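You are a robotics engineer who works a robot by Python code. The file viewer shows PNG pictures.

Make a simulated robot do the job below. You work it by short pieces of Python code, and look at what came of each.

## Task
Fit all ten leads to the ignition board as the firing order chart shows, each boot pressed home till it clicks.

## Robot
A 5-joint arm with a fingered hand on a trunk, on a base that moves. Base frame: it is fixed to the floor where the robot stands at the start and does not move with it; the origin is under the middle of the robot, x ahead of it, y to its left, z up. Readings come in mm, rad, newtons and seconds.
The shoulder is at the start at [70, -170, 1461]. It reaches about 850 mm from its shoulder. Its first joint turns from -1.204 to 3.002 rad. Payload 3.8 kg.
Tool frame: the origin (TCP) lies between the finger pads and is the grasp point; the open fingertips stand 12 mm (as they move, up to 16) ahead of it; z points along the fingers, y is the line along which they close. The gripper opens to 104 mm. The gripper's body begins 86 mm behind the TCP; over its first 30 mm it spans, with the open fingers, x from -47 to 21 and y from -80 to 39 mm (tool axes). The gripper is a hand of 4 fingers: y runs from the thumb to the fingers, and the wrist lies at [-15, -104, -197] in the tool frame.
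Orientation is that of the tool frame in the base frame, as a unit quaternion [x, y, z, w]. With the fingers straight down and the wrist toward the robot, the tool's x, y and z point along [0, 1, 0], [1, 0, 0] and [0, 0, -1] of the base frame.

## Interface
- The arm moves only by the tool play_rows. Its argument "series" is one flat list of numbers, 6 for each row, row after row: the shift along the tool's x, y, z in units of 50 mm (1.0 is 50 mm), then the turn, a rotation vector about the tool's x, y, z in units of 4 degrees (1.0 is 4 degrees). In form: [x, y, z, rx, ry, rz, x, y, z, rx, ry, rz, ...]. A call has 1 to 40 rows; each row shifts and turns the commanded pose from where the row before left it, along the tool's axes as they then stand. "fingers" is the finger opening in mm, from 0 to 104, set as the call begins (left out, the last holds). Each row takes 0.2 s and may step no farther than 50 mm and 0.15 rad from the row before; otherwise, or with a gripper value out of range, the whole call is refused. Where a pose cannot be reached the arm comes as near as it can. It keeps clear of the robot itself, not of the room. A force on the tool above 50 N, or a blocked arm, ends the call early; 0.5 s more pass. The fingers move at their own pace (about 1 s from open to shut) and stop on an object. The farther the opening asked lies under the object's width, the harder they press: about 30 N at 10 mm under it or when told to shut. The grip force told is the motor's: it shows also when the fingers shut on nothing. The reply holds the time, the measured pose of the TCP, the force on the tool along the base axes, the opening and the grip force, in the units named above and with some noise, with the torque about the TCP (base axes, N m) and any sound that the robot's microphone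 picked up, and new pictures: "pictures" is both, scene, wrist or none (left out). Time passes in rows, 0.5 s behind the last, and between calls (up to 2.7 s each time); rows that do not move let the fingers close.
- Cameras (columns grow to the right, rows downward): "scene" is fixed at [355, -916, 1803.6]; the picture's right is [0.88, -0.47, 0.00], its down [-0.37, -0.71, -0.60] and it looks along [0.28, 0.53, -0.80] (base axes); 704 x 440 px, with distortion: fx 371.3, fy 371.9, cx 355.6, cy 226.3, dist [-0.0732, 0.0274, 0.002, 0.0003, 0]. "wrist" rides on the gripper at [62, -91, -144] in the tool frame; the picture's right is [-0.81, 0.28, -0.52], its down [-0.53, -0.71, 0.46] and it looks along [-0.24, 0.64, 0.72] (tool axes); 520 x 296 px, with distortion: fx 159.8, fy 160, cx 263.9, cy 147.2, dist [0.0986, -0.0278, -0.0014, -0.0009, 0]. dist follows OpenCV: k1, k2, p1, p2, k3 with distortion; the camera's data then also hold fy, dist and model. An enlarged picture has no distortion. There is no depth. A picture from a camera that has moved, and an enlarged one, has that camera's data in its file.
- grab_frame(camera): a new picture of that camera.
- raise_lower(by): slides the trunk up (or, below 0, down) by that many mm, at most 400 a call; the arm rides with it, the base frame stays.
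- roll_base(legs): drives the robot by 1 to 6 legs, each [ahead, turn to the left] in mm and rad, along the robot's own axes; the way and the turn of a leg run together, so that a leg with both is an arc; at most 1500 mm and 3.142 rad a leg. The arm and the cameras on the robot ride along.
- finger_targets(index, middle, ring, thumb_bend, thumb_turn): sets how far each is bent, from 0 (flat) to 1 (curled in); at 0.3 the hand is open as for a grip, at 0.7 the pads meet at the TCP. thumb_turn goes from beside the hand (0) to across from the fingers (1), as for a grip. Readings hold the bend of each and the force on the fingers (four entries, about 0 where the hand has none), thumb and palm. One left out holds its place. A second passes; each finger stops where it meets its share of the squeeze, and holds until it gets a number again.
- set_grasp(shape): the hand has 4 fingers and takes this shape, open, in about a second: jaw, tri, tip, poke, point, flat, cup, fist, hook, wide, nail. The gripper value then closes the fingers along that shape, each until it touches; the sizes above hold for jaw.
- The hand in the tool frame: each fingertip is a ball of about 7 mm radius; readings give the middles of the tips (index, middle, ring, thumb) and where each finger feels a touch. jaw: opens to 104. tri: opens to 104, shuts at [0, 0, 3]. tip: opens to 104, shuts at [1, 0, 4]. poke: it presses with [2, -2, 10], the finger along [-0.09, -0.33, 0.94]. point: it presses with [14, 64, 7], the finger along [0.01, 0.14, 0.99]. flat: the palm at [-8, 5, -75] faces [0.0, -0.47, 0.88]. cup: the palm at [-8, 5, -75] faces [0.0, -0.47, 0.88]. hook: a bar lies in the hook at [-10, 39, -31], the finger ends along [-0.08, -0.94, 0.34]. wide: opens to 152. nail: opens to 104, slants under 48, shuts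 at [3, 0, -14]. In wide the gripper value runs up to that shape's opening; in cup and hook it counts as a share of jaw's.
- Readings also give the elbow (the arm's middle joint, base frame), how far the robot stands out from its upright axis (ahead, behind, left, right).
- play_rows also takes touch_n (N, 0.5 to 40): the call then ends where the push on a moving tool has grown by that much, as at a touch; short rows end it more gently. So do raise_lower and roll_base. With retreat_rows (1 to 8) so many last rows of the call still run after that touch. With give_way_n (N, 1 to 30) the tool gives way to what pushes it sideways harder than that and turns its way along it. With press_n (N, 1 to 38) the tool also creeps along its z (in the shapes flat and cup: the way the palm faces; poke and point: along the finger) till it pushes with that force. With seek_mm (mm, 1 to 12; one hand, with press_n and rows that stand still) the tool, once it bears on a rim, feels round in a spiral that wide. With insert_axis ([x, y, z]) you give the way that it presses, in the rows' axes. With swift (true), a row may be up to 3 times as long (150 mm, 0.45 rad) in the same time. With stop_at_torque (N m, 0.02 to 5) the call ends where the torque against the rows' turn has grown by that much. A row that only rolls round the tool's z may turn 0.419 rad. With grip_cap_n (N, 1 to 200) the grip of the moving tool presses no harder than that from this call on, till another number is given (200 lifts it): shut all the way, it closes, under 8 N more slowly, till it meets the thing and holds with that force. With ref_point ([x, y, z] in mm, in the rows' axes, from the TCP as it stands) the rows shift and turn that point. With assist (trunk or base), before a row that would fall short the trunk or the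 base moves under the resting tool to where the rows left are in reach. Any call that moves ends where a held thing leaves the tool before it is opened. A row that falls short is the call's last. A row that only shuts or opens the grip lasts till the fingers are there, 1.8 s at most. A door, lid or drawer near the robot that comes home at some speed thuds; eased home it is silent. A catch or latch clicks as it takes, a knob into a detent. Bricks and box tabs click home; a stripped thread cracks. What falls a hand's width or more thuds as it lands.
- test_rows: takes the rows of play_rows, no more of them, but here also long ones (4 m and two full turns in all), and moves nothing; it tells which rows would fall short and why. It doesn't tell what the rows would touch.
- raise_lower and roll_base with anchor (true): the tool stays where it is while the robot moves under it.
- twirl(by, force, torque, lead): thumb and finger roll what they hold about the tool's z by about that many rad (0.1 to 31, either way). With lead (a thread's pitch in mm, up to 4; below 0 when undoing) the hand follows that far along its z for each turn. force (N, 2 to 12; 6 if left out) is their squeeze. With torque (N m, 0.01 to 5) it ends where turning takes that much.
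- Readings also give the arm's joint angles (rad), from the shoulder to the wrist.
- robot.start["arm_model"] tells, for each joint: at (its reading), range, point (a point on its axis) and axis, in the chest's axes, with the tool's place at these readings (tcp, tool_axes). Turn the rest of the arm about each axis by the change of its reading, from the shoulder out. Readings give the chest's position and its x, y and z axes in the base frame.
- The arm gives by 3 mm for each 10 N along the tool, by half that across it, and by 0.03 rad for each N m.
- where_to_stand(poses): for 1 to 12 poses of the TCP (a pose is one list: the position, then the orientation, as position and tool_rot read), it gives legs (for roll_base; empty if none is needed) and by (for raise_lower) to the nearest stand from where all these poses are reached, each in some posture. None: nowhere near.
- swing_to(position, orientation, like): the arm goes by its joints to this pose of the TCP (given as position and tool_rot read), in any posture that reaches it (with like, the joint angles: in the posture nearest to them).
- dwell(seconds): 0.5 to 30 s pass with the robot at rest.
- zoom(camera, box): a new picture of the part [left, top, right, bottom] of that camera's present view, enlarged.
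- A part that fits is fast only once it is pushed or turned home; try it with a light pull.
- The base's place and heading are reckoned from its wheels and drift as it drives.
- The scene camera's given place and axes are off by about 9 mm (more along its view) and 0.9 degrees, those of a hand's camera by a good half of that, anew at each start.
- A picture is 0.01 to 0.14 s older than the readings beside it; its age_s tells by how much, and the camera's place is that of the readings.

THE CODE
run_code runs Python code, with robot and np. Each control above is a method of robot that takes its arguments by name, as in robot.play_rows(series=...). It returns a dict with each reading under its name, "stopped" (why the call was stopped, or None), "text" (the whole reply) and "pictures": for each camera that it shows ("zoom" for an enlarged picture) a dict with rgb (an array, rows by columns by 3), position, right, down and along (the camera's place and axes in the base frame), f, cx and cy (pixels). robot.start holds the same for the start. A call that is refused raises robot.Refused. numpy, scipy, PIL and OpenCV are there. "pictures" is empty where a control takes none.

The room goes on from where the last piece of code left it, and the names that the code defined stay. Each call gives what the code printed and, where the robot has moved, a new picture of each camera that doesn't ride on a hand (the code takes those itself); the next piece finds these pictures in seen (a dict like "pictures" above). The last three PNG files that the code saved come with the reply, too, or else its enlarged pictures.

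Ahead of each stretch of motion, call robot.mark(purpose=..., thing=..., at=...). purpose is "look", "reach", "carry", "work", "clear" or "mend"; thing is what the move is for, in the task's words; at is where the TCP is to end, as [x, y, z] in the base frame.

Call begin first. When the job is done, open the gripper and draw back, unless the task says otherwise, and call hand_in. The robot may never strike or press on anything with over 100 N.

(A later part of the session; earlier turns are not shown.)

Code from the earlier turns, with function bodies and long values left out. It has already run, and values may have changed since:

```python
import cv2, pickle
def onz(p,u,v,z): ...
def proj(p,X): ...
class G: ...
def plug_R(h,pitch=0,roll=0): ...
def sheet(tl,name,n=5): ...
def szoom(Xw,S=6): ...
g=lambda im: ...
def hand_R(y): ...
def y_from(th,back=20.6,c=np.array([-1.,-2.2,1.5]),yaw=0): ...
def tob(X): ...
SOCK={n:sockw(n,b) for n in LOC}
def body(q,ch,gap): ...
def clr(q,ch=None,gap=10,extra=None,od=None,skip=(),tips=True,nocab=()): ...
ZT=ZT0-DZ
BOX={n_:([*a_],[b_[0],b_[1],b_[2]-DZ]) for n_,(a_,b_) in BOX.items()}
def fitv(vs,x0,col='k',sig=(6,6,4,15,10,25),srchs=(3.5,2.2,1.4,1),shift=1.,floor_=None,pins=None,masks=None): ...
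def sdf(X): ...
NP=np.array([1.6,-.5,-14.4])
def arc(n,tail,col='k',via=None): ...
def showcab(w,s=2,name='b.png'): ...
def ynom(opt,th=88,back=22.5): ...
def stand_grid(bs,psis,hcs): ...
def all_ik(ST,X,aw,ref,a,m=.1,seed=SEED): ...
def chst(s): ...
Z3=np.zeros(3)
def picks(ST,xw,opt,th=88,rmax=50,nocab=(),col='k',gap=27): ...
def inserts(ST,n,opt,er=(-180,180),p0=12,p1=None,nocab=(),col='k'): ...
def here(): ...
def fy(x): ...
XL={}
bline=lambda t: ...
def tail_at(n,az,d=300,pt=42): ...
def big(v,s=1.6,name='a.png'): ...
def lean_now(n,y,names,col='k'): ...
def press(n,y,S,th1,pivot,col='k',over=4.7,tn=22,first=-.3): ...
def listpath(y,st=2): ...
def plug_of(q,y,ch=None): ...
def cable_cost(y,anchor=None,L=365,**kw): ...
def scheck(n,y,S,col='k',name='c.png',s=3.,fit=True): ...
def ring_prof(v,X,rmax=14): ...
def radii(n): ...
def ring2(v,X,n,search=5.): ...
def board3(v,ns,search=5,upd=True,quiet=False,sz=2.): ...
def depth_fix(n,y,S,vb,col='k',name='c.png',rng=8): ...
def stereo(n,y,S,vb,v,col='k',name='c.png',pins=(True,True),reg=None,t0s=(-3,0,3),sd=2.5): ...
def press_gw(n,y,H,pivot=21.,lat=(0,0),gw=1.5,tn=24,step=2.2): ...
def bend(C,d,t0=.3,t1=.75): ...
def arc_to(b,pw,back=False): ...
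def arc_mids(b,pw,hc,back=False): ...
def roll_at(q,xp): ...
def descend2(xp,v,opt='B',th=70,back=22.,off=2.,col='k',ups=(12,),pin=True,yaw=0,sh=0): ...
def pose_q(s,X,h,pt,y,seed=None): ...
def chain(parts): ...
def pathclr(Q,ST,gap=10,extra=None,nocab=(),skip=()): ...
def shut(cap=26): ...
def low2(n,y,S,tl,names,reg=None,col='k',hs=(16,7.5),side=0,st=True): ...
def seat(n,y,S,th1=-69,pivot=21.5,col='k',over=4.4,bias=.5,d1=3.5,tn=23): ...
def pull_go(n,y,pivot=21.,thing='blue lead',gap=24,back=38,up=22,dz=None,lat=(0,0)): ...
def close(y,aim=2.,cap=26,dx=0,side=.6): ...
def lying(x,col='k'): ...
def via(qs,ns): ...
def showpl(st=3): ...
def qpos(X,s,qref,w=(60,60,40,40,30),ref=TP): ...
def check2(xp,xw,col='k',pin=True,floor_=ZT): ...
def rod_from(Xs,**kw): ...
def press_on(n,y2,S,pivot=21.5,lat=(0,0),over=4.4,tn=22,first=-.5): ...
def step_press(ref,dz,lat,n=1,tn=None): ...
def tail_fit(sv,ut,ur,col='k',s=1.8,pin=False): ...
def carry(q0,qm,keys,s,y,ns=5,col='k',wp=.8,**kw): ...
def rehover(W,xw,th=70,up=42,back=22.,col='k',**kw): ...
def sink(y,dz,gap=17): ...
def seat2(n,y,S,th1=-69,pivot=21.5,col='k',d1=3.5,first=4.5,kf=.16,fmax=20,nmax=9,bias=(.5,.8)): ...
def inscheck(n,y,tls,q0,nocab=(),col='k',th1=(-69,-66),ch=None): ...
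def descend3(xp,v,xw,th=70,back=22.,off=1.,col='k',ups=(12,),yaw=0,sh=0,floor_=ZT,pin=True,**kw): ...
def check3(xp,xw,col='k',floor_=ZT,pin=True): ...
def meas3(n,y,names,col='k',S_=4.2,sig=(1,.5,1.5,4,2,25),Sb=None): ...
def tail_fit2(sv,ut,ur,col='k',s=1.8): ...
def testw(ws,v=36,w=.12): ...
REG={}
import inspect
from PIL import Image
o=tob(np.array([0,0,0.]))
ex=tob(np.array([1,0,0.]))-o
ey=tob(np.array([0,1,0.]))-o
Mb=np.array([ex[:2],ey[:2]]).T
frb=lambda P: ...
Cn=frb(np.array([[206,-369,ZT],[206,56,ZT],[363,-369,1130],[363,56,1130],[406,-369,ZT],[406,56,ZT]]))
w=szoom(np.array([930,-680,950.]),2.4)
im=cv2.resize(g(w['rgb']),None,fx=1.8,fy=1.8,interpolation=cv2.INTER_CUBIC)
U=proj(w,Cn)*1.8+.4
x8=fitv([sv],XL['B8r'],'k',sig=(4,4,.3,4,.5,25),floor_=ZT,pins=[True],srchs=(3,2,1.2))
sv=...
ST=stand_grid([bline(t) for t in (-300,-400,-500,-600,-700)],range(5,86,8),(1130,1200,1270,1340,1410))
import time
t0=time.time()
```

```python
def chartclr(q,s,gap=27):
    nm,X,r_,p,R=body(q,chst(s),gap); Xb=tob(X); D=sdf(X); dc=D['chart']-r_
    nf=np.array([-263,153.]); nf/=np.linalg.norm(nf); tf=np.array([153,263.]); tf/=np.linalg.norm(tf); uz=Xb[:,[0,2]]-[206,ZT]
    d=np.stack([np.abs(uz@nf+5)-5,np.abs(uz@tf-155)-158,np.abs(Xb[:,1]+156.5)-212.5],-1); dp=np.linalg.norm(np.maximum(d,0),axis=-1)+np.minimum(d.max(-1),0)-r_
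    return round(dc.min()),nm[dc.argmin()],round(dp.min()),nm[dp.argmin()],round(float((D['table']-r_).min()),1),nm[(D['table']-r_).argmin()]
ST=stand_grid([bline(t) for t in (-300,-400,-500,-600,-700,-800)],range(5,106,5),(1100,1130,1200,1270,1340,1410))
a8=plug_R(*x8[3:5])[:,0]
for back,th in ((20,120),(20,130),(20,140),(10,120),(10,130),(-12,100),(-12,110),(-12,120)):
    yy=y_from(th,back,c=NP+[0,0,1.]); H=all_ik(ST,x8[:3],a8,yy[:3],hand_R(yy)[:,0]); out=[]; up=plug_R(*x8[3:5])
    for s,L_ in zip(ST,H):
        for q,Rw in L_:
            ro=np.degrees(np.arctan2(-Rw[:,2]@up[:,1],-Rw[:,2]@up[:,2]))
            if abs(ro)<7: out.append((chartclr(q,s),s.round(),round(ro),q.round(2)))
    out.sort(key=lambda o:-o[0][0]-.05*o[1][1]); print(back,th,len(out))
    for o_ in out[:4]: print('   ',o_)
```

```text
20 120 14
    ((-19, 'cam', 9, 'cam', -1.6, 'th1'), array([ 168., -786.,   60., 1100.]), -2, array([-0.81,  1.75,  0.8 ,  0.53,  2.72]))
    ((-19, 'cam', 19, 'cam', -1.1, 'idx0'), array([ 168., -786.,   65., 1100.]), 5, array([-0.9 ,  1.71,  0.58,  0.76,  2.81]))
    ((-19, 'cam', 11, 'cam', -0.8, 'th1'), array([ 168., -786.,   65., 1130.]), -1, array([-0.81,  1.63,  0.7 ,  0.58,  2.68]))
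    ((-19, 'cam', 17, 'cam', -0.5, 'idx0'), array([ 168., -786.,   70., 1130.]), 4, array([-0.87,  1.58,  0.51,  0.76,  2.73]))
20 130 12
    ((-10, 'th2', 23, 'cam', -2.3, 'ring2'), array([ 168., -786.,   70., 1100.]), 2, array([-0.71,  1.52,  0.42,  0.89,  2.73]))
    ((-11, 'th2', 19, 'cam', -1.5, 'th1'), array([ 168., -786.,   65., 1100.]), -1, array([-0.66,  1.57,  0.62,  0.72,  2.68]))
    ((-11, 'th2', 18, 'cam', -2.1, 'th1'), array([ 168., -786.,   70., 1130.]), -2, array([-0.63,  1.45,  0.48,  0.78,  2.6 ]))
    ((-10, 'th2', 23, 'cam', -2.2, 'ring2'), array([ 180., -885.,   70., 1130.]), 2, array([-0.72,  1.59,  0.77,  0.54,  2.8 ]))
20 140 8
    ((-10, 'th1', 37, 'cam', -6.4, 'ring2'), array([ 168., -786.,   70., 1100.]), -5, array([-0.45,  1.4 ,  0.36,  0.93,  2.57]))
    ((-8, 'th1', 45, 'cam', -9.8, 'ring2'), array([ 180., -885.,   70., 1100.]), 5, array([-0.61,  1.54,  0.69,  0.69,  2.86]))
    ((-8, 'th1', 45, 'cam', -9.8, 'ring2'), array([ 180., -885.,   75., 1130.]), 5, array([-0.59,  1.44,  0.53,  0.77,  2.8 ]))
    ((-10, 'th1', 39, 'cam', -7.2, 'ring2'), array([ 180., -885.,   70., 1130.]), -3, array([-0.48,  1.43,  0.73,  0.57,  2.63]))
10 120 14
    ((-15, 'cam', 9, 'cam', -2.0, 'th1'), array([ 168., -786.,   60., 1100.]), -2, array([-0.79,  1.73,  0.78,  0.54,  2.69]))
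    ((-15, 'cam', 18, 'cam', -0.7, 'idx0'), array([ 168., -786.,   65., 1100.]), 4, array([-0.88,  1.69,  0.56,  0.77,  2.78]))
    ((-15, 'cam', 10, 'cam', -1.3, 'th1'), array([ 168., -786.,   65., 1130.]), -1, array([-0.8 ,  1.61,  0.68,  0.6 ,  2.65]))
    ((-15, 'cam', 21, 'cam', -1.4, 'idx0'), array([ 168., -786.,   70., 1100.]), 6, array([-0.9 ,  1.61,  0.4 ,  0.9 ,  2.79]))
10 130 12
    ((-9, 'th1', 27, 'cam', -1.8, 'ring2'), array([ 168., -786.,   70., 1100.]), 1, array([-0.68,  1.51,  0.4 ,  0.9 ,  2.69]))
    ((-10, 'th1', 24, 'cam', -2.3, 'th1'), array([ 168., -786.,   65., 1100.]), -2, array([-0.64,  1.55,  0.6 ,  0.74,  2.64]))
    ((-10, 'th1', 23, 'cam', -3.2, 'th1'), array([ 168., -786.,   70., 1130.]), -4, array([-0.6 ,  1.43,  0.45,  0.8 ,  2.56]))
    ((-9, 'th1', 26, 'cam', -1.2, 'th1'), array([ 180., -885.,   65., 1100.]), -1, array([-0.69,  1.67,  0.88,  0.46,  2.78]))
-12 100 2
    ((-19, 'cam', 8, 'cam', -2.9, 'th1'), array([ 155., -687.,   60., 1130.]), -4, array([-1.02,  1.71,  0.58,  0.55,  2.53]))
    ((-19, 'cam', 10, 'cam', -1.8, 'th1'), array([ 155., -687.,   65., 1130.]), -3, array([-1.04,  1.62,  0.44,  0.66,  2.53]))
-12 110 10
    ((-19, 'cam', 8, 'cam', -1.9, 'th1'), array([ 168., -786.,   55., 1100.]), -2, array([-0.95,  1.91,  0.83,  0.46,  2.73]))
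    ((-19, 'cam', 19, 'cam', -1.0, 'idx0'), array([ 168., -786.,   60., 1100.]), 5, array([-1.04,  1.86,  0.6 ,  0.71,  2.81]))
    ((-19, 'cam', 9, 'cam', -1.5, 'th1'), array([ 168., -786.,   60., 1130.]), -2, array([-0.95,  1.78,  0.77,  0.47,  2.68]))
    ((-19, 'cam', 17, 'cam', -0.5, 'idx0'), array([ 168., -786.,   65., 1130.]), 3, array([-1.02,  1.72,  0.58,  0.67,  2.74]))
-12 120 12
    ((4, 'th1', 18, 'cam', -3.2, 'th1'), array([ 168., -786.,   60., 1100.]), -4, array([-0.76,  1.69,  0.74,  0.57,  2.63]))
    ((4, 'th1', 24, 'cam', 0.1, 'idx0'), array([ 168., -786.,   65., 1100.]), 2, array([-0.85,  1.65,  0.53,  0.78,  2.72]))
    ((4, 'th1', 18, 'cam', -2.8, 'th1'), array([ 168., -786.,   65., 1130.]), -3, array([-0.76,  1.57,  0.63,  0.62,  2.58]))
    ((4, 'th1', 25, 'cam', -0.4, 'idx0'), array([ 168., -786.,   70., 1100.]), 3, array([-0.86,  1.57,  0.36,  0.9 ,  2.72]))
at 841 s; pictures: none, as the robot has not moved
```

```python
print(G.last['stands out'])
ST=stand_grid([bline(t) for t in (100,0,-100,-200,-300,-400,-500)],range(5,96,6),(1250,1330,1410,1480))
for n_,opt in (('c6','A'),('c6','B'),('T6','B')):
    O=inserts(ST,n_,opt); out=[(min(d['hard'][0],12)+min(d['soft'][0],25)*.5,s,d) for s,o in zip(ST,O) for d in o]; print(n_,opt,len(out))
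    for t in (100,0,-100,-200,-300,-400,-500):
        oo=sorted([o for o in out if abs(o[1][1]-bline(t)[1])<1],key=lambda o:-o[0])
        for sc,s,d in oo[:2]: print('  ',t,s[2:],d['q'].round(2),d['e'],d['hard'],d['soft'])
```

```text
[272.0, 272.0, 309.0, 622.0]
c6 A 245
   100 [  17. 1250.] [-0.55  1.31  0.88  1.15  2.35] 85 (2.9, 'ring3', 'bankR') (19.6, 'th2', '4')
   100 [  23. 1330.] [-0.5   1.1   0.68  1.13  2.26] 77 (4.7, 'ring2', 'bankR') (14.1, 'th2', '4')
   0 [  17. 1330.] [-0.6   1.15  1.25  0.75  2.21] 82 (4.1, 'ring3', 'bankR') (17.2, 'th2', '4')
   0 [  29. 1410.] [-0.54  0.92  0.79  1.03  2.09] 82 (4.1, 'ring3', 'bankR') (17.2, 'th2', '4')
   -100 [  17. 1330.] [-0.65  1.11  1.59  0.45  2.14] 84 (3.4, 'ring3', 'bankR') (18.6, 'th2', '4')
   -100 [  35. 1480.] [-0.51  0.72  0.84  0.91  1.93] 82 (3.8, 'ring3', 'bankR') (17.8, 'th2', '4')
   -200 [  29. 1410.] [-0.66  0.81  1.53  0.41  1.92] 86 (2.6, 'ring3', 'bankR') (20.3, 'th2', '4')
   -200 [  35. 1480.] [-0.57  0.64  1.21  0.59  1.84] 84 (3.3, 'ring3', 'bankR') (18.9, 'th2', '4')
   -300 [  35. 1480.] [-0.54  0.46  1.44  0.29  1.69] 80 (4.6, 'ring3', 'bankR') (16.2, 'th2', '4')
   -300 [  29. 1410.] [-0.59  0.51  1.78  0.02  1.71] 76 (4.7, 'ring2', 'bankR') (13.9, 'th2', '4')
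   -400 [  35. 1330.] [-0.6   0.48  2.13 -0.32  1.69] 82 (3.8, 'ring3', 'bankR') (17.8, 'th2', '4')
   -400 [  41. 1480.] [-0.5   0.33  1.52  0.17  1.57] 84 (3.3, 'ring3', 'bankR') (18.8, 'th2', '4')
   -500 [  41. 1250.] [-0.46  0.24  2.4  -0.76  1.49] 83 (3.8, 'ring3', 'bankR') (17.9, 'th2', '4')
   -500 [  41. 1330.] [-0.49  0.17  2.14 -0.46  1.42] 83 (3.8, 'ring3', 'bankR') (17.9, 'th2', '4')
c6 B 215
   100 [   5. 1480.] [-0.14  0.57  1.07  0.3  -0.74] -41 (-4.3, 'cam', 'bankR') (-23.7, 'palm3', '2')
   100 [   5. 1330.] [-0.44  1.06  1.5   0.34 -0.36] -20 (-4.8, 'palm2', 'boot c4') (-27.6, 'palm2', '4')
   0 [  23. 1250.] [-0.81  1.47  1.04  1.57 -0.53] 48 (-6.6, 'idx3', 'boot c4') (0.9, 'idx3', '4')
   0 [  35. 1330.] [-0.82  1.16  0.78  1.61 -0.62] 41 (-7.4, 'idx3', 'boot c4') (-2.0, 'palm', '4')
   -100 [  29. 1250.] [-0.99  1.62  1.21  1.6  -0.72] 72 (3.2, 'idx2', 'boot c4') (13.3, 'idx2', '4')
   -100 [  41. 1330.] [-1.    1.25  1.04  1.55 -0.77] 60 (0.6, 'idx2', 'boot c4') (7.8, 'idx3', '4')
   -200 [  29. 1250.] [-0.92  1.68  1.54  1.3  -0.65] 74 (4.4, 'idx2', 'boot c4') (14.3, 'idx2', '4')
   -200 [  41. 1330.] [-1.02  1.36  1.38  1.28 -0.77] 67 (1.4, 'idx2', 'boot c4') (11.9, 'idx2', '4')
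   -300 [  41. 1250.] [-1.04  1.82  1.56  1.37 -0.79] 98 (8.2, 'idx2', 'boot c4') (21.1, 'idx2', '4')
   -300 [  47. 1330.] [-1.02  1.38  1.57  1.1  -0.76] 74 (4.4, 'idx2', 'boot c4') (14.4, 'idx2', '4')
   -400 [  47. 1250.] [-0.9   1.68  1.78  1.06 -0.63] 91 (4.5, 'idx2', 'boot c4') (18.7, 'idx2', '4')
   -400 [  59. 1330.] [-1.04  1.38  1.61  1.07 -0.78] 87 (3.0, 'idx2', 'boot c4') (17.8, 'idx2', '4')
   -500 [  59. 1250.] [-0.86  1.64  1.79  1.   -0.58] 99 (9.1, 'idx2', 'boot c4') (21.7, 'idx2', '4')
   -500 [  71. 1330.] [-1.    1.36  1.61  1.05 -0.75] 97 (7.5, 'idx2', 'boot c4') (20.6, 'idx2', '4')
T6 B 172
   100 [  23. 1480.] [-0.67  0.79  1.28  0.77 -0.71] 4 (-1.3, 'idx1', 'boot T5') (2.1, 'th1', '3')
   100 [  17. 1410.] [-0.74  1.02  1.51  0.72 -0.62] 11 (-1.4, 'th1', 'boot T3') (-2.2, 'th1', '3')
   0 [  29. 1480.] [-0.75  0.71  1.48  0.63 -0.81] 11 (-1.2, 'th1', 'boot T3') (-1.7, 'th1', '3')
   0 [  23. 1480.] [-0.68  0.6   1.6   0.41 -0.85] -2 (-4.7, 'idx1', 'boot T5') (4.8, 'th1', '3')
   -100 [  29. 1480.] [-0.69  0.4   1.73  0.25 -1.01] -1 (-4.2, 'idx1', 'boot T5') (5.2, 'idx1', '5')
   -100 [  35. 1480.] [-0.77  0.55  1.66  0.43 -0.93] 12 (-1.7, 'th1', 'boot T3') (-2.0, 'th1', '3')
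   -200 [  35. 1410.] [-0.74  0.27  2.08 -0.06 -1.12] 3 (-2.0, 'idx1', 'boot T5') (3.7, 'th1', '3')
   -200 [  41. 1480.] [-0.72  0.32  1.77  0.23 -1.08] 10 (-0.6, 'th1', 'boot T3') (0.6, 'th1', '3')
   -300 [  47. 1480.] [-0.62  0.1   1.79  0.1  -1.25] 10 (-0.7, 'th1', 'boot T3') (2.6, 'th1', '3')
   -300 [  47. 1410.] [-0.71  0.17  2.08 -0.1  -1.2 ] 12 (-1.8, 'th1', 'boot T3') (0.4, 'th1', '3')
   -400 [  47. 1480.] [-0.45 -0.18  1.71  0.01 -1.5 ] 6 (0.1, 'idx1', 'boot T5') (4.4, 'idx1', '5')
   -400 [  53. 1330.] [-0.57 -0.1   2.32 -0.48 -1.42] 12 (-2.1, 'th1', 'boot T3') (3.6, 'th1', '3')
   -500 [  53. 1480.] [-0.3  -0.22  1.6  -0.03 -1.56] 14 (-3.0, 'th1', 'boot T3') (2.5, 'th1', '3')
   -500 [  59. 1330.] [-0.39 -0.19  2.21 -0.56 -1.52] 19 (-6.1, 'th1', 'boot T3') (0.0, 'th1', '3')
at 841 s; pictures: none, as the robot has not moved
```

```python
b5=bline(-500); ST=stand_grid([b5],range(-10,101,4),(1100,1160,1220,1280,1340,1400,1460))
yy=ynom('B',75)
for u,v_ in ((-100,-300),(-50,-420),(50,-300),(50,-420),(150,-300),(150,-420),(280,-450),(400,-450)):
    P=frb(np.array([u,v_,ZT+7.2]))[0]; row=[]
    for h in range(30,271,20):
        a_=plug_R(h,0); H=all_ik(ST,P,a_[:,0],yy[:3],hand_R(yy)[:,0]); c=[]
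        for s,L_ in zip(ST,H):
            for q,Rw in L_:
                ro=np.degrees(np.arctan2(-Rw[:,2]@a_[:,1],-Rw[:,2]@a_[:,2]))
                if abs(ro)<5 and not(q[1]<-.05 and q[0]<.4):
                    hh=clr(q,chst(s),27,od=Z3,tips=False); 
                    if hh[0][0]>5 and hh[1][0]>10: c.append((int(s[2]),int(s[3])))
        if c: row.append('h%d:ψ%d-%d,hc%d-%d'%(h,min(a for a,_ in c),max(a for a,_ in c),min(a for _,a in c),max(a for _,a in c)))
    print((u,v_),P[:2].round(),row)
```

```text
(-100, -300) [ 480. -797.] ['h90:ψ18-22,hc1340-1460', 'h110:ψ38-46,hc1340-1460', 'h130:ψ46-58,hc1340-1460', 'h150:ψ70-70,hc1460-1460', 'h190:ψ30-30,hc1160-1160']
(-50, -420) [ 545. -909.] ['h70:ψ-2-18,hc1280-1460', 'h90:ψ22-34,hc1280-1460', 'h110:ψ22-42,hc1280-1460', 'h130:ψ42-54,hc1400-1460', 'h190:ψ18-22,hc1160-1220', 'h230:ψ-10--10,hc1460-1460', 'h250:ψ2-2,hc1460-1460']
(50, -300) [ 629. -778.] ['h30:ψ66-78,hc1340-1400', 'h70:ψ42-54,hc1280-1280', 'h90:ψ22-50,hc1280-1460', 'h110:ψ42-58,hc1280-1460', 'h130:ψ50-66,hc1340-1460', 'h150:ψ54-78,hc1340-1460', 'h170:ψ34-94,hc1160-1460', 'h190:ψ34-42,hc1100-1220', 'h210:ψ38-46,hc1100-1220']
(50, -420) [ 644. -897.] ['h30:ψ38-62,hc1280-1400', 'h50:ψ26-42,hc1280-1280', 'h70:ψ2-38,hc1220-1460', 'h90:ψ14-46,hc1160-1460', 'h110:ψ22-54,hc1220-1460', 'h130:ψ50-62,hc1400-1460', 'h150:ψ26-78,hc1220-1460', 'h170:ψ30-30,hc1220-1220', 'h190:ψ26-34,hc1160-1220', 'h210:ψ26-30,hc1100-1160']
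(150, -300) [ 728. -765.] ['h30:ψ54-74,hc1340-1460', 'h50:ψ42-90,hc1220-1460', 'h70:ψ30-66,hc1220-1400', 'h90:ψ38-62,hc1220-1460']
(150, -420) [ 743. -884.] ['h30:ψ34-70,hc1280-1460', 'h50:ψ26-66,hc1220-1460', 'h70:ψ6-54,hc1280-1460', 'h90:ψ18-58,hc1160-1460', 'h110:ψ18-66,hc1100-1460', 'h130:ψ22-78,hc1100-1460', 'h150:ψ26-82,hc1100-1400', 'h170:ψ30-90,hc1100-1340', 'h190:ψ34-38,hc1100-1160', 'h210:ψ34-38,hc1100-1100']
(280, -450) [ 876. -897.] ['h30:ψ30-58,hc1220-1460', 'h50:ψ22-98,hc1220-1460', 'h70:ψ2-82,hc1220-1460', 'h90:ψ26-74,hc1160-1400', 'h110:ψ42-66,hc1220-1340', 'h130:ψ50-66,hc1220-1280']
(400, -450) [ 995. -882.] ['h70:ψ6-10,hc1100-1220', 'h90:ψ58-78,hc1220-1280', 'h110:ψ54-66,hc1100-1160']
at 841 s; pictures: none, as the robot has not moved
```

```python
ST=stand_grid([bline(t) for t in (-500,-400,-300,-200,-100)],range(-15,91,5),(1160,1240,1320,1400,1480))
for az in (225,240,255,270,285,300):
    xt_=tail_at('c6',az); G.cab['6']=arc('c6',xt_); PK=picks(ST,xt_,'B',68,60); print(az,xt_[:2].round(),tob(xt_[:3])[:2].round())
    for t in (-500,-400,-300,-200,-100):
        c=[(abs(a['roll']),s,a) for s,L_ in zip(ST,PK) for a in L_ if abs(s[1]-bline(t)[1])<1 and a['hard'][0]>6 and a['soft'][0]>0 and not(a['q'][1]<-.03 and a['q'][0]<.4)]
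        c.sort(key=lambda o:o[0]); print('   ',t,len(c),[(s[2:].tolist(),a['roll'],a['q'].round(1).tolist()) for _,s,a in c[:2]])
G.cab.pop('6');
```

```text
225 [ 383. -848.] [-202. -338.]
    -500 6 [([60.0, 1480.0], -33, [-1.1, 0.1, 2.0, -0.5, -1.0]), ([55.0, 1480.0], -35, [-1.0, 0.1, 2.0, -0.6, -1.1])]
    -400 11 [([5.0, 1160.0], 32, [-0.9, 2.4, 2.2, 0.9, 0.0]), ([40.0, 1480.0], -43, [-1.0, 0.3, 2.0, -0.5, -1.1])]
    -300 3 [([-10.0, 1240.0], -4, [-1.0, 2.4, 2.2, 0.4, 0.0]), ([30.0, 1480.0], -49, [-1.0, 0.5, 1.9, -0.4, -1.0])]
    -200 0 []
    -100 0 []
240 [ 445. -896.] [-147. -394.]
    -500 8 [([15.0, 1160.0], 18, [-0.9, 2.4, 2.3, 0.7, 0.1]), ([20.0, 1160.0], 37, [-1.0, 2.4, 2.1, 1.1, -0.0])]
    -400 1 [([40.0, 1480.0], -51, [-1.0, 0.5, 1.9, -0.4, -1.1])]
    -300 1 [([-10.0, 1240.0], -43, [-1.0, 2.3, 2.4, -0.3, -0.1])]
    -200 0 []
    -100 2 [([55.0, 1480.0], -47, [-1.0, 0.6, 0.5, 0.9, -0.8]), ([50.0, 1480.0], -48, [-1.0, 0.7, 0.7, 0.8, -0.8])]
255 [ 518. -926.] [ -79. -433.]
    -500 1 [([55.0, 1480.0], -51, [-1.0, 0.6, 1.9, -0.4, -1.0])]
    -400 0 []
    -300 0 []
    -200 1 [([65.0, 1480.0], -47, [-1.0, 0.6, 0.5, 0.9, -0.9])]
    -100 0 []
270 [ 595. -936.] [  -3. -453.]
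    -500 1 [([15.0, 1240.0], -41, [-1.0, 2.4, 2.3, -0.1, -0.1])]
    -400 1 [([5.0, 1240.0], -49, [-0.9, 2.3, 2.1, 0.0, -0.3])]
    -300 1 [([80.0, 1480.0], -47, [-1.0, 0.5, 0.4, 1.0, -0.9])]
    -200 0 []
    -100 0 []
285 [ 673. -926.] [  75. -452.]
    -500 0 []
    -400 0 []
    -300 0 []
    -200 0 []
    -100 0 []
300 [ 745. -896.] [ 151. -432.]
    -500 0 []
    -400 0 []
    -300 0 []
    -200 0 []
    -100 0 []
at 841 s; pictures: none, as the robot has not moved
```

```python
print(frb(np.array([[-172,-493,0],[-190,-531,0],[467,-531,0]])).round(), tob(np.array([291,200,0])).round())
bs=[bline(-500),np.array([110,-890.]),np.array([80,-1000.]),np.array([40,-800.]),bline(-350)]
ST=stand_grid(bs,range(-15,121,5),(1160,1240,1320,1400,1480))
for az in (232,245,260):
  for dv in (-40,0,40):
    xt_=tail_at('c6',az); xt_[3]+=dv; G.cab['6']=arc('c6',xt_); PK=picks(ST,xt_,'B',68,55); row=[]
    for b_ in bs:
        c=[(abs(a['roll']),s,a) for s,L_ in zip(ST,PK) for a in L_ if np.abs(s[:2]-b_).max()<1 and a['hard'][0]>6 and a['soft'][0]>0 and not(a['q'][1]<-.03 and a['q'][0]<.4)]
        c.sort(key=lambda o:o[0]); row.append((len(c),)+((c[0][1][2:].tolist(),c[0][2]['roll']) if c else ()))
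    print(az,dv,row)
G.cab.pop('6')
ST=stand_grid([bline(t) for t in (100,0,-100,-200,-300,-400,-500)],range(-7,96,6),(1250,1330,1410,1480))
O=inserts(ST,'T6','A'); out=[(min(d['hard'][0],12)+min(d['soft'][0],25)*.5,s,d) for s,o in zip(ST,O) for d in o]
for t in (100,0,-100,-200,-300,-400,-500):
    oo=sorted([o for o in out if abs(o[1][1]-bline(t)[1])<1],key=lambda o:-o[0])
    for sc,s,d in oo[:2]: print('  ',t,s[2:],d['q'].round(2),d['e'],d['hard'],d['soft'])
```

```text
[[  433.  -997.     0.]
 [  420. -1037.     0.]
 [ 1072.  -954.     0.]] [-161.  713.    0.]
232 -40 [(12, [50.0, 1480.0], -22), (20, [70.0, 1480.0], -1), (31, [65.0, 1320.0], 7), (34, [35.0, 1320.0], 2), (22, [-5.0, 1240.0], 7)]
232 0 [(9, [20.0, 1160.0], 34), (17, [35.0, 1160.0], 23), (23, [50.0, 1160.0], 19), (13, [20.0, 1160.0], -2), (2, [-5.0, 1240.0], -7)]
232 40 [(0,), (5, [80.0, 1480.0], -46), (16, [60.0, 1240.0], 9), (1, [65.0, 1480.0], -54), (0,)]
245 -40 [(21, [15.0, 1240.0], 14), (26, [70.0, 1480.0], -18), (49, [60.0, 1320.0], -3), (31, [35.0, 1320.0], 9), (6, [0.0, 1240.0], 9)]
245 0 [(2, [55.0, 1480.0], -46), (11, [35.0, 1240.0], 5), (24, [50.0, 1240.0], 1), (4, [20.0, 1160.0], 1), (1, [-5.0, 1240.0], -39)]
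245 40 [(0,), (0,), (2, [50.0, 1240.0], -6), (2, [-15.0, 1480.0], -19), (0,)]
260 -40 [(12, [10.0, 1160.0], -3), (25, [25.0, 1160.0], -7), (38, [90.0, 1480.0], 1), (12, [20.0, 1160.0], -6), (6, [5.0, 1240.0], 1)]
260 0 [(0,), (5, [30.0, 1160.0], 7), (8, [50.0, 1240.0], 5), (0,), (0,)]
260 40 [(0,), (3, [10.0, 1480.0], 3), (0,), (1, [-15.0, 1400.0], -24), (2, [-10.0, 1480.0], -11)]
   100 [   5. 1410.] [-0.51  0.72  1.69  0.04  1.93] 52 (-7.7, 'ring3', 'cap') (-3.6, 'mid3', '3')
   100 [  11. 1480.] [-0.47  0.63  1.36  0.31  1.87] 55 (-7.7, 'ring3', 'cap') (-4.1, 'mid3', '3')
   0 [  11. 1480.] [-0.49  0.42  1.58  0.11  1.66] 54 (-7.7, 'ring3', 'cap') (-3.0, 'idx2', '3')
   0 [   5. 1330.] [-0.56  0.64  2.15 -0.36  1.84] 53 (-7.7, 'ring3', 'cap') (-5.8, 'mid3', '3')
   -100 [  11. 1410.] [-0.55  0.19  1.97 -0.23  1.43] 53 (-7.7, 'ring3', 'cap') (-3.2, 'idx1', '3')
   -100 [  11. 1330.] [-0.59  0.3   2.26 -0.48  1.53] 55 (-7.7, 'ring3', 'cap') (-4.0, 'mid3', '3')
   -200 [  17. 1480.] [-0.49 -0.06  1.69 -0.01  1.21] 57 (-8.1, 'mid3', 'boot T3') (-3.6, 'idx2', '3')
   -200 [  17. 1410.] [-0.57 -0.08  1.99 -0.23  1.19] 57 (-7.9, 'mid3', 'boot T3') (-4.2, 'idx1', '3')
   -300 [  23. 1480.] [-0.46 -0.23  1.65  0.    1.04] 62 (-9.7, 'mid3', 'boot T3') (-3.7, 'idx2', '3')
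   -300 [  29. 1410.] [-0.56 -0.15  1.98 -0.23  1.12] 68 (-10.4, 'mid3', 'boot T3') (-5.1, 'mid3', '3')
   -400 [  41. 1480.] [-0.41 -0.11  1.64 -0.05  1.16] 81 (-13.6, 'mid2', 'boot T3') (-5.3, 'flange', '2')
   -400 [  41. 1410.] [-0.48 -0.15  1.94 -0.27  1.12] 81 (-13.8, 'mid2', 'boot T3') (-5.5, 'mid3', '3')
   -500 [  41. 1480.] [-0.25 -0.29  1.48 -0.05  0.96] 84 (-12.5, 'mid2', 'boot T3') (-12.1, 'flange', '2')
   -500 [  71. 1410.] [-0.54  0.48  1.87 -0.13  1.71] 116 (-14.4, 'ring4', 'boot T4') (-21.5, 'flange', '4')
at 841 s; pictures: none, as the robot has not moved
```

```python
ts=(-100,-200,-250,-300,-400); bs=[bline(t) for t in ts]
ST=stand_grid(bs,range(10,126,5),(1240,1320,1400,1480))
for az in (105,115,125):
  for dv in (-30,0,30):
    xt_=tail_at('T6',az,d=300); xt_[3]+=dv; G.cab['6']=arc('T6',xt_); PK=picks(ST,xt_,'B',68,45); row=[]
    for b_ in bs:
        c=[(abs(a['roll']),s,a) for s,L_ in zip(ST,PK) for a in L_ if np.abs(s[:2]-b_).max()<1 and a['hard'][0]>6 and a['soft'][0]>0 and not(a['q'][1]<-.03 and a['q'][0]<.4)]
        c.sort(key=lambda o:o[1][2]); row.append((len(c),)+((c[0][1][2:].tolist(),c[0][2]['roll']) if c else ()))
    print(az,dv,xt_[:2].round(),row)
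G.cab.pop('6')
for t in (-150,-200,-250,-300):
    ST=stand_grid([bline(t)],range(20,70,3),(1200,1240,1280,1320,1360)); O=inserts(ST,'c6','B'); oo=sorted([(d['hard'][0],s,d) for s,o in zip(ST,O) for d in o],key=lambda o:-o[0])
    for sc,s,d in oo[:3]: print('c6',t,s[2:],d['q'].round(2),d['e'],d['hard'],d['soft'])
    ST=stand_grid([bline(t)],range(26,56,1),(1440,1480)); O=inserts(ST,'T6','B'); oo=sorted([(d['hard'][0],s,d) for s,o in zip(ST,O) for d in o],key=lambda o:-o[0])
    for sc,s,d in oo[:2]: print('T6',t,s[2:],d['q'].round(2),d['e'],d['hard'],d['soft'])
```

```text
105 -30 [ 457. -197.] [(11, [75.0, 1480.0], -24), (4, [65.0, 1480.0], -41), (5, [65.0, 1480.0], -43), (9, [65.0, 1480.0], -44), (11, [70.0, 1400.0], -42)]
105 0 [ 457. -197.] [(16, [70.0, 1480.0], -41), (14, [75.0, 1480.0], -43), (12, [80.0, 1480.0], -40), (11, [80.0, 1480.0], -43), (9, [85.0, 1400.0], -42)]
105 30 [ 457. -197.] [(14, [80.0, 1400.0], -33), (14, [85.0, 1480.0], -42), (13, [90.0, 1480.0], -38), (13, [90.0, 1480.0], -44), (12, [95.0, 1400.0], -42)]
115 -30 [ 408. -215.] [(11, [75.0, 1480.0], -32), (6, [100.0, 1480.0], -13), (0,), (3, [80.0, 1480.0], -37), (10, [80.0, 1480.0], -40)]
115 0 [ 408. -215.] [(16, [75.0, 1480.0], -44), (12, [80.0, 1480.0], -45), (10, [85.0, 1480.0], -42), (9, [85.0, 1480.0], -44), (9, [90.0, 1480.0], -44)]
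115 30 [ 408. -215.] [(12, [90.0, 1400.0], -33), (10, [95.0, 1480.0], -38), (11, [95.0, 1480.0], -41), (9, [100.0, 1480.0], -36), (9, [105.0, 1400.0], -28)]
125 -30 [ 363. -241.] [(10, [95.0, 1480.0], -24), (7, [95.0, 1480.0], -26), (4, [110.0, 1480.0], -13), (2, [120.0, 1480.0], -4), (6, [100.0, 1480.0], -27)]
125 0 [ 363. -241.] [(13, [85.0, 1480.0], -43), (10, [90.0, 1480.0], -42), (9, [90.0, 1480.0], -44), (7, [95.0, 1480.0], -40), (8, [95.0, 1480.0], -45)]
125 30 [ 363. -241.] [(10, [95.0, 1400.0], -43), (10, [100.0, 1480.0], -44), (8, [105.0, 1480.0], -38), (7, [105.0, 1480.0], -39), (8, [110.0, 1400.0], -28)]
c6 -150 [  23. 1200.] [-0.86  1.8   1.46  1.48 -0.6 ] 76 (3.8, 'idx2', 'boot c4') (15.2, 'idx2', '4')
c6 -150 [  26. 1200.] [-0.98  1.88  1.35  1.64 -0.74] 87 (3.0, 'idx2', 'boot c4') (16.6, 'idx2', '4')
c6 -150 [  26. 1240.] [-0.91  1.68  1.43  1.41 -0.64] 71 (2.9, 'idx2', 'boot c4') (13.1, 'idx2', '4')
T6 -150 [  34. 1440.] [-0.77  0.45  1.91  0.16 -1.  ] 8 (0.5, 'th1', 'boot T3') (-0.4, 'th1', '3')
T6 -150 [  36. 1480.] [-0.72  0.39  1.75  0.27 -1.03] 7 (0.3, 'idx1', 'boot T5') (1.6, 'th1', '3')
c6 -200 [  29. 1200.] [-1.02  1.98  1.41  1.62 -0.81] 97 (7.7, 'idx2', 'boot c4') (18.5, 'idx2', '4')
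c6 -200 [  23. 1200.] [-0.79  1.77  1.64  1.26 -0.52] 72 (3.5, 'idx2', 'boot c4') (13.6, 'idx2', '4')
c6 -200 [  35. 1280.] [-1.02  1.6   1.44  1.36 -0.75] 77 (3.4, 'idx2', 'boot c4') (15.8, 'idx2', '4')
T6 -200 [  38. 1440.] [-0.74  0.32  1.95  0.08 -1.09] 7 (0.7, 'idx1', 'boot T5') (1.2, 'th1', '3')
T6 -200 [  40. 1480.] [-0.71  0.29  1.78  0.21 -1.1 ] 8 (0.4, 'th1', 'boot T3') (1.8, 'th1', '3')
c6 -250 [  32. 1200.] [-0.97  1.97  1.53  1.51 -0.76] 99 (8.9, 'idx2', 'boot c4') (20.0, 'idx2', '4')
c6 -250 [  35. 1240.] [-1.01  1.82  1.53  1.41 -0.76] 91 (4.5, 'idx2', 'boot c4') (18.7, 'idx2', '4')
c6 -250 [  35. 1280.] [-0.95  1.58  1.61  1.16 -0.68] 73 (4.2, 'idx2', 'boot c4') (14.1, 'idx2', '4')
T6 -250 [  42. 1440.] [-0.71  0.2   1.96  0.02 -1.17] 8 (0.5, 'th1', 'boot T3') (2.6, 'th1', '3')
T6 -250 [  43. 1480.] [-0.66  0.18  1.8   0.14 -1.19] 8 (0.5, 'th1', 'boot T3') (3.1, 'th1', '3')
c6 -300 [  35. 1200.] [-0.89  1.91  1.66  1.36 -0.66] 97 (7.4, 'idx2', 'boot c4') (20.2, 'idx2', '4')
c6 -300 [  38. 1240.] [-0.96  1.79  1.63  1.29 -0.71] 92 (4.7, 'idx2', 'boot c4') (18.8, 'idx2', '4')
c6 -300 [  38. 1280.] [-0.93  1.56  1.71  1.04 -0.65] 74 (4.3, 'idx2', 'boot c4') (14.6, 'idx2', '4')
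T6 -300 [  45. 1440.] [-0.65  0.07  1.96 -0.04 -1.28] 7 (0.6, 'idx1', 'boot T5') (4.3, 'th1', '3')
T6 -300 [  45. 1480.] [-0.6   0.05  1.79  0.08 -1.29] 7 (0.3, 'idx1', 'boot T5') (4.6, 'th1', '3')
at 841 s; pictures: none, as the robot has not moved
```

```python
ST=stand_grid([bline(-320)],range(0,96,4),(1360,1420,1480))
for P in ((430,-800),(440,-850),(450,-900),(490,-830),(500,-880),(550,-860),(560,-910),(620,-880)):
    row=[]
    for h in (150,170,190,210,230,250):
        xt_=np.r_[P,884.,h,46,0]; c=[]
        for th in (62,75):
            PK=picks(ST,xt_,'B',th,52); c+=[(abs(a['roll']),s,a,th) for s,L_ in zip(ST,PK) for a in L_ if a['hard'][0]>6 and a['soft'][0]>5 and not(a['q'][1]<-.0 and a['q'][0]<.4)]
        c.sort(key=lambda o:o[0]); row.append('h%d:%d'%(h,len(c))+(' ψ%d/%d r%d'%(c[0][1][2],c[0][1][3],c[0][2]['roll']) if c else ''))
    d=np.array(P)-SOCK['c6'][:2]; print(P,'az %.0f d %.0f'%(np.degrees(np.arctan2(d[1],d[0]))%360,np.linalg.norm(d)),row)
```

```text
(430, -800) az 225 d 233 ['h150:69 ψ32/1480 r4', 'h170:64 ψ32/1480 r-4', 'h190:47 ψ36/1480 r-19', 'h210:28 ψ92/1480 r13', 'h230:5 ψ40/1480 r-41', 'h250:0']
(440, -850) az 234 d 265 ['h150:74 ψ12/1360 r-1', 'h170:56 ψ32/1480 r2', 'h190:45 ψ84/1480 r15', 'h210:13 ψ32/1480 r-36', 'h230:3 ψ32/1480 r-47', 'h250:0']
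(450, -900) az 241 d 302 ['h150:79 ψ8/1360 r-3', 'h170:54 ψ28/1480 r-2', 'h190:25 ψ76/1480 r8', 'h210:8 ψ32/1480 r-33', 'h230:4 ψ88/1480 r-11', 'h250:0']
(490, -830) az 242 d 221 ['h150:85 ψ24/1480 r0', 'h170:85 ψ44/1480 r5', 'h190:56 ψ44/1480 r-3', 'h210:15 ψ84/1480 r8', 'h230:7 ψ40/1480 r-42', 'h250:0']
(500, -880) az 249 d 262 ['h150:86 ψ12/1360 r-4', 'h170:76 ψ32/1480 r-1', 'h190:36 ψ44/1480 r-2', 'h210:7 ψ76/1480 r1', 'h230:3 ψ88/1480 r-11', 'h250:0']
(550, -860) az 259 d 229 ['h150:94 ψ28/1420 r-3', 'h170:99 ψ36/1480 r-1', 'h190:57 ψ48/1480 r0', 'h210:14 ψ72/1480 r0', 'h230:7 ψ84/1480 r-11', 'h250:2 ψ92/1480 r-22']
(560, -910) az 263 d 277 ['h150:83 ψ36/1480 r5', 'h170:79 ψ36/1480 r0', 'h190:41 ψ68/1480 r-1', 'h210:13 ψ68/1480 r-7', 'h230:6 ψ76/1480 r-18', 'h250:1 ψ44/1480 r-48']
(620, -880) az 276 d 245 ['h150:87 ψ24/1360 r0', 'h170:83 ψ52/1480 r0', 'h190:51 ψ28/1360 r0', 'h210:17 ψ68/1420 r3', 'h230:11 ψ72/1480 r-20', 'h250:4 ψ80/1480 r-30']
at 841 s; pictures: none, as the robot has not moved
```

```python
yy=ynom('B',72)
for t in (-500,-320):
  ST=stand_grid([bline(t)],range(-10,101,4),(1160,1220,1280,1340,1400,1460)); print('t',t)
  for u,v_ in ((130,-350),(150,-420),(220,-440),(280,-450),(340,-460)):
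    P=frb(np.array([u,v_,ZT+7.2]))[0]; row=[]
    for h in (-20,-5,10,25,40,55,70):
        a_=plug_R(h,0); H=all_ik(ST,P,a_[:,0],yy[:3],hand_R(yy)[:,0]); c=[]
        for s,L_ in zip(ST,H):
            for q,Rw in L_:
                ro=np.degrees(np.arctan2(-Rw[:,2]@a_[:,1],-Rw[:,2]@a_[:,2]))
                if abs(ro)<5 and not(q[1]<-.05 and q[0]<.4):
                    hh=clr(q,chst(s),27,od=Z3,tips=False); 
                    if hh[0][0]>5 and hh[1][0]>10: c.append((int(s[2]),int(s[3])))
        if c: row.append('h%d:ψ%d-%d,hc%d-%d'%(h,min(a for a,_ in c),max(a for a,_ in c),min(a for _,a in c),max(a for _,a in c)))
    print('  ',(u,v_),P[:2].round(),row)
```

```text
t -500
   (130, -350) [ 714. -817.] ['h-5:ψ58-62,hc1400-1460', 'h10:ψ58-70,hc1400-1460', 'h25:ψ46-78,hc1280-1460', 'h40:ψ42-74,hc1280-1400', 'h55:ψ34-62,hc1220-1340', 'h70:ψ18-54,hc1280-1460']
   (150, -420) [ 743. -884.] ['h-20:ψ46-54,hc1400-1460', 'h-5:ψ50-58,hc1400-1460', 'h10:ψ46-62,hc1340-1460', 'h25:ψ38-70,hc1280-1460', 'h40:ψ30-66,hc1220-1400', 'h55:ψ18-54,hc1220-1400', 'h70:ψ2-50,hc1280-1460']
   (220, -440) [ 815. -895.] ['h-20:ψ46-54,hc1400-1460', 'h-5:ψ46-58,hc1340-1460', 'h10:ψ38-58,hc1280-1460', 'h25:ψ34-62,hc1220-1460', 'h40:ψ26-78,hc1220-1460', 'h55:ψ14-70,hc1280-1460', 'h70:ψ-6-62,hc1220-1460']
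   (280, -450) [ 876. -897.] ['h10:ψ38-58,hc1220-1460', 'h25:ψ34-62,hc1220-1460', 'h40:ψ26-66,hc1220-1460', 'h55:ψ14-90,hc1220-1460', 'h70:ψ-6-82,hc1220-1460']
   (340, -460) [ 937. -900.] ['h40:ψ26-26,hc1220-1220', 'h55:ψ14-94,hc1160-1460', 'h70:ψ-10-82,hc1160-1400']
t -320
   (130, -350) [ 714. -817.] ['h-5:ψ34-50,hc1340-1460', 'h10:ψ26-54,hc1280-1460', 'h25:ψ18-66,hc1220-1460', 'h40:ψ10-54,hc1220-1460', 'h55:ψ-6-46,hc1220-1460', 'h70:ψ18-46,hc1220-1460']
   (150, -420) [ 743. -884.] ['h-20:ψ30-42,hc1340-1460', 'h-5:ψ26-42,hc1280-1460', 'h10:ψ18-46,hc1220-1460', 'h25:ψ10-66,hc1220-1460', 'h40:ψ-2-54,hc1220-1460', 'h55:ψ22-50,hc1340-1460', 'h70:ψ18-50,hc1220-1460']
   (220, -440) [ 815. -895.] ['h-20:ψ30-46,hc1280-1460', 'h-5:ψ26-46,hc1220-1460', 'h10:ψ18-46,hc1220-1460', 'h25:ψ10-50,hc1220-1460', 'h40:ψ2-74,hc1220-1460', 'h55:ψ46-62,hc1340-1460', 'h70:ψ14-58,hc1160-1400']
   (280, -450) [ 876. -897.] ['h10:ψ22-38,hc1160-1400', 'h25:ψ14-38,hc1160-1400', 'h40:ψ2-26,hc1160-1400', 'h55:ψ-10-66,hc1160-1400', 'h70:ψ22-66,hc1160-1340']
   (340, -460) [ 937. -900.] ['h40:ψ10-10,hc1280-1280', 'h55:ψ-6-74,hc1160-1280', 'h70:ψ46-46,hc1220-1220']
at 841 s; pictures: none, as the robot has not moved
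```

```python
sv=szoom(np.array([130,-150,200.]),2.6); big(sv,1.8,'a.png'); print(here(),G.last['robot x, y, heading'])
print(robot.start['text'][:1500])
```

```text
[  93.85 -177.8    23.89 1479.5 ] [84.7, -183.5, 0.414]
time_s: 0.0
position: [384.7, -317.2, 1092.8]
tool_rot: [0.707, 0.707, -0.001, 0.0]
wrist_force: [-0.2, 0.0, 0.3]
moment: [0.0, -0.02, 0.01]
finger_gap: 103.5
finger_force: 0.1
shape: jaw
bend: [0.3, 0.3, 0.3, 0.3, 0.97]
finger forces: [0.1, 0.0, 0.0, 0.0, 0.0, 0.0]
fingertips: [[5.3, 57.8, 3.8], [-10.3, 58.3, 3.4], [-28.1, 59.2, 0.1], [-0.3, -58.5, 1.9]]
joint angles: [-0.925, 1.953, 0.0, 2.29, 0.0, -0.719, 1.953]
elbow: [190.1, -484.6, 1513.4]
trunk travel left (down, up): [-913.0, 27.0]
robot x, y, heading: [-0.1, 0.7, -0.002]
stands out: [461.0, 272.0, 309.0, 564.0]
chest position: [0.2, -0.7, 1459.5]
chest axes: [[1.0, 0.0, 0.0], [0.0, 1.0, 0.0003], [0.0, -0.0003, 1.0]]
at 841 s; pictures: a.png
```

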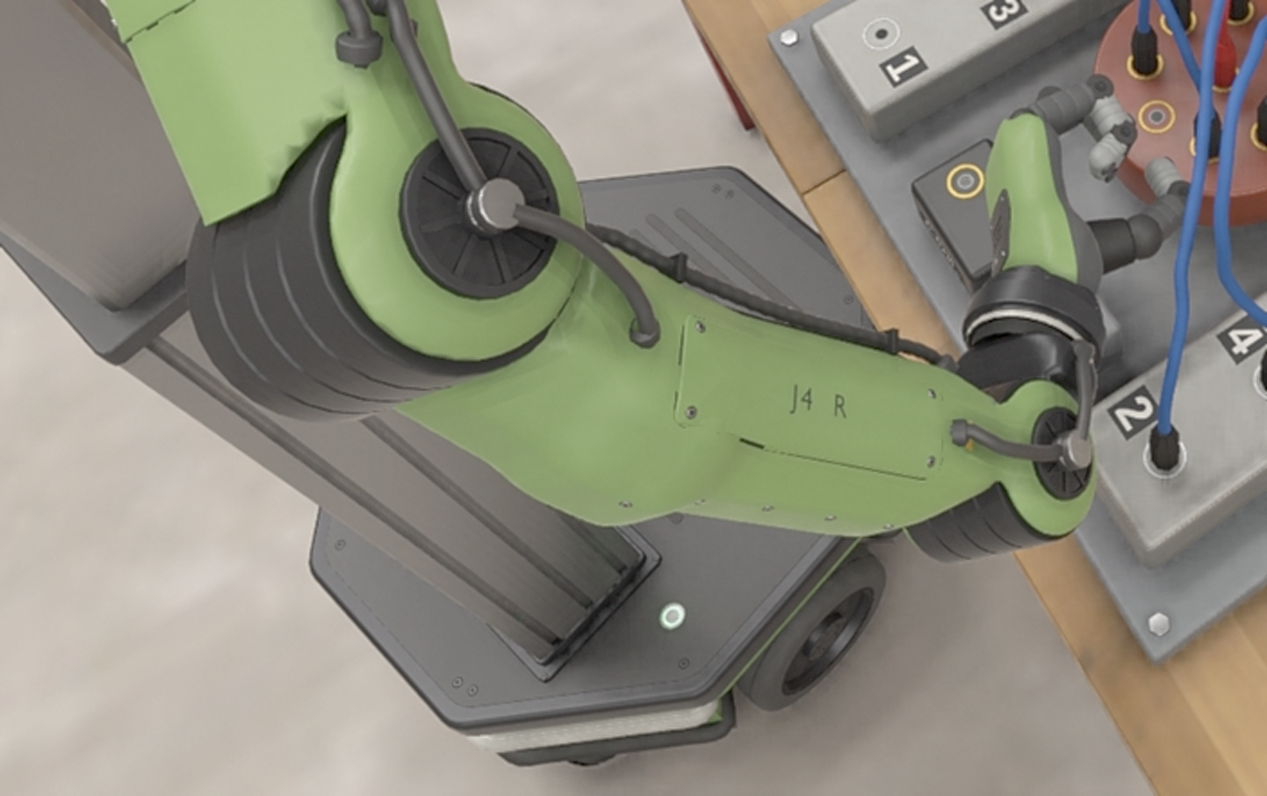

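```python
for uv in ((745,128),(752,122)): P=onz(sv,uv[0]/1.8,uv[1]/1.8,0.); print(P.round(),tob(P).round())
a8=plug_R(*x8[3:5])[:,0]; up=plug_R(*x8[3:5]); res=[]
for t in (-420,-450):
  ST=stand_grid([bline(t)],range(45,86,2),(1090,1110,1130,1160,1190,1220,1250))
  for back in (-14,):
    for th in (110,118,125):
      for yw in (-15,-8,0,8,15):
        yy=y_from(th,back,c=NP+[0,0,1.]); aw=plug_R(x8[3]+yw,0)[:,0]; Pg=x8[:3]-back*a8; H=all_ik(ST,Pg,aw,NP+[0,0,1.],hand_R(yy)[:,0]); up=plug_R(x8[3]+yw,0); out=[]
        for s,L_ in zip(ST,H):
            for q,Rw in L_:
                ro=np.degrees(np.arctan2(-Rw[:,2]@up[:,1],-Rw[:,2]@up[:,2]))
                if abs(ro)<3.5: out.append((chartclr(q,s,16),s[2:].round(),round(ro),q.round(2)))
        out.sort(key=lambda o:-min(o[0][0],10)-min(o[0][2],35)*.5-o[1][1]*.01)
        if out: print(t,th,yw,len(out),out[0])
```

```text
[293. 204.   0.] [-159.  716.    0.]
[303. 208.   0.] [-148.  719.    0.]
-420 110 -15 5 ((-19, 'cam', 16, 'fore1', -0.4, 'idx0'), array([  73., 1160.]), 1, array([-1.04,  1.46,  0.36,  0.65,  2.81]))
-420 110 -8 17 ((-19, 'cam', 17, 'cam', -0.8, 'idx0'), array([  63., 1110.]), 2, array([-1.03,  1.68,  0.44,  0.74,  2.78]))
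-420 110 0 2 ((-17, 'cam', 8, 'cam', -1.8, 'th1'), array([  63., 1090.]), -3, array([-0.91,  1.65,  0.4 ,  0.8 ,  2.58]))
-420 118 -15 11 ((-19, 'cam', 17, 'cam', -1.0, 'idx0'), array([  67., 1130.]), 3, array([-0.94,  1.54,  0.41,  0.71,  2.85]))
-420 118 -8 7 ((-10, 'cam', 13, 'cam', -0.5, 'th1'), array([  61., 1090.]), 0, array([-0.88,  1.66,  0.47,  0.75,  2.75]))
-420 125 -15 11 ((-2, 'cam', 18, 'cam', -2.2, 'ring3'), array([  65., 1110.]), 3, array([-0.82,  1.54,  0.4 ,  0.76,  2.85]))
-450 110 -15 7 ((-19, 'cam', 18, 'cam', -0.1, 'idx0'), array([  71., 1190.]), 0, array([-1.05,  1.51,  0.57,  0.45,  2.83]))
-450 110 -8 12 ((-19, 'cam', 17, 'cam', -0.9, 'idx0'), array([  61., 1130.]), 3, array([-1.05,  1.75,  0.6 ,  0.6 ,  2.83]))
-450 110 0 13 ((-18, 'cam', 15, 'cam', -0.7, 'idx0'), array([  65., 1090.]), 2, array([-0.99,  1.68,  0.37,  0.86,  2.68]))
-450 118 -15 11 ((-19, 'cam', 17, 'cam', -1.1, 'idx0'), array([  69., 1160.]), 3, array([-0.94,  1.51,  0.5 ,  0.61,  2.85]))
-450 118 -8 15 ((-9, 'cam', 18, 'cam', -1.0, 'idx0'), array([  65., 1110.]), 3, array([-0.92,  1.62,  0.45,  0.77,  2.8 ]))
-450 118 0 1 ((4, 'cam', 16, 'cam', -2.1, 'th1'), array([  65., 1090.]), -3, array([-0.8 ,  1.59,  0.4 ,  0.84,  2.59]))
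-450 125 -15 8 ((-3, 'cam', 16, 'cam', -1.4, 'ring3'), array([  69., 1160.]), 1, array([-0.78,  1.43,  0.46,  0.64,  2.77]))
-450 125 -8 11 ((3, 'th1', 24, 'cam', -0.4, 'idx0'), array([  63., 1090.]), 2, array([-0.79,  1.61,  0.47,  0.79,  2.79]))
at 841 s; pictures: none, as the robot has not moved
```

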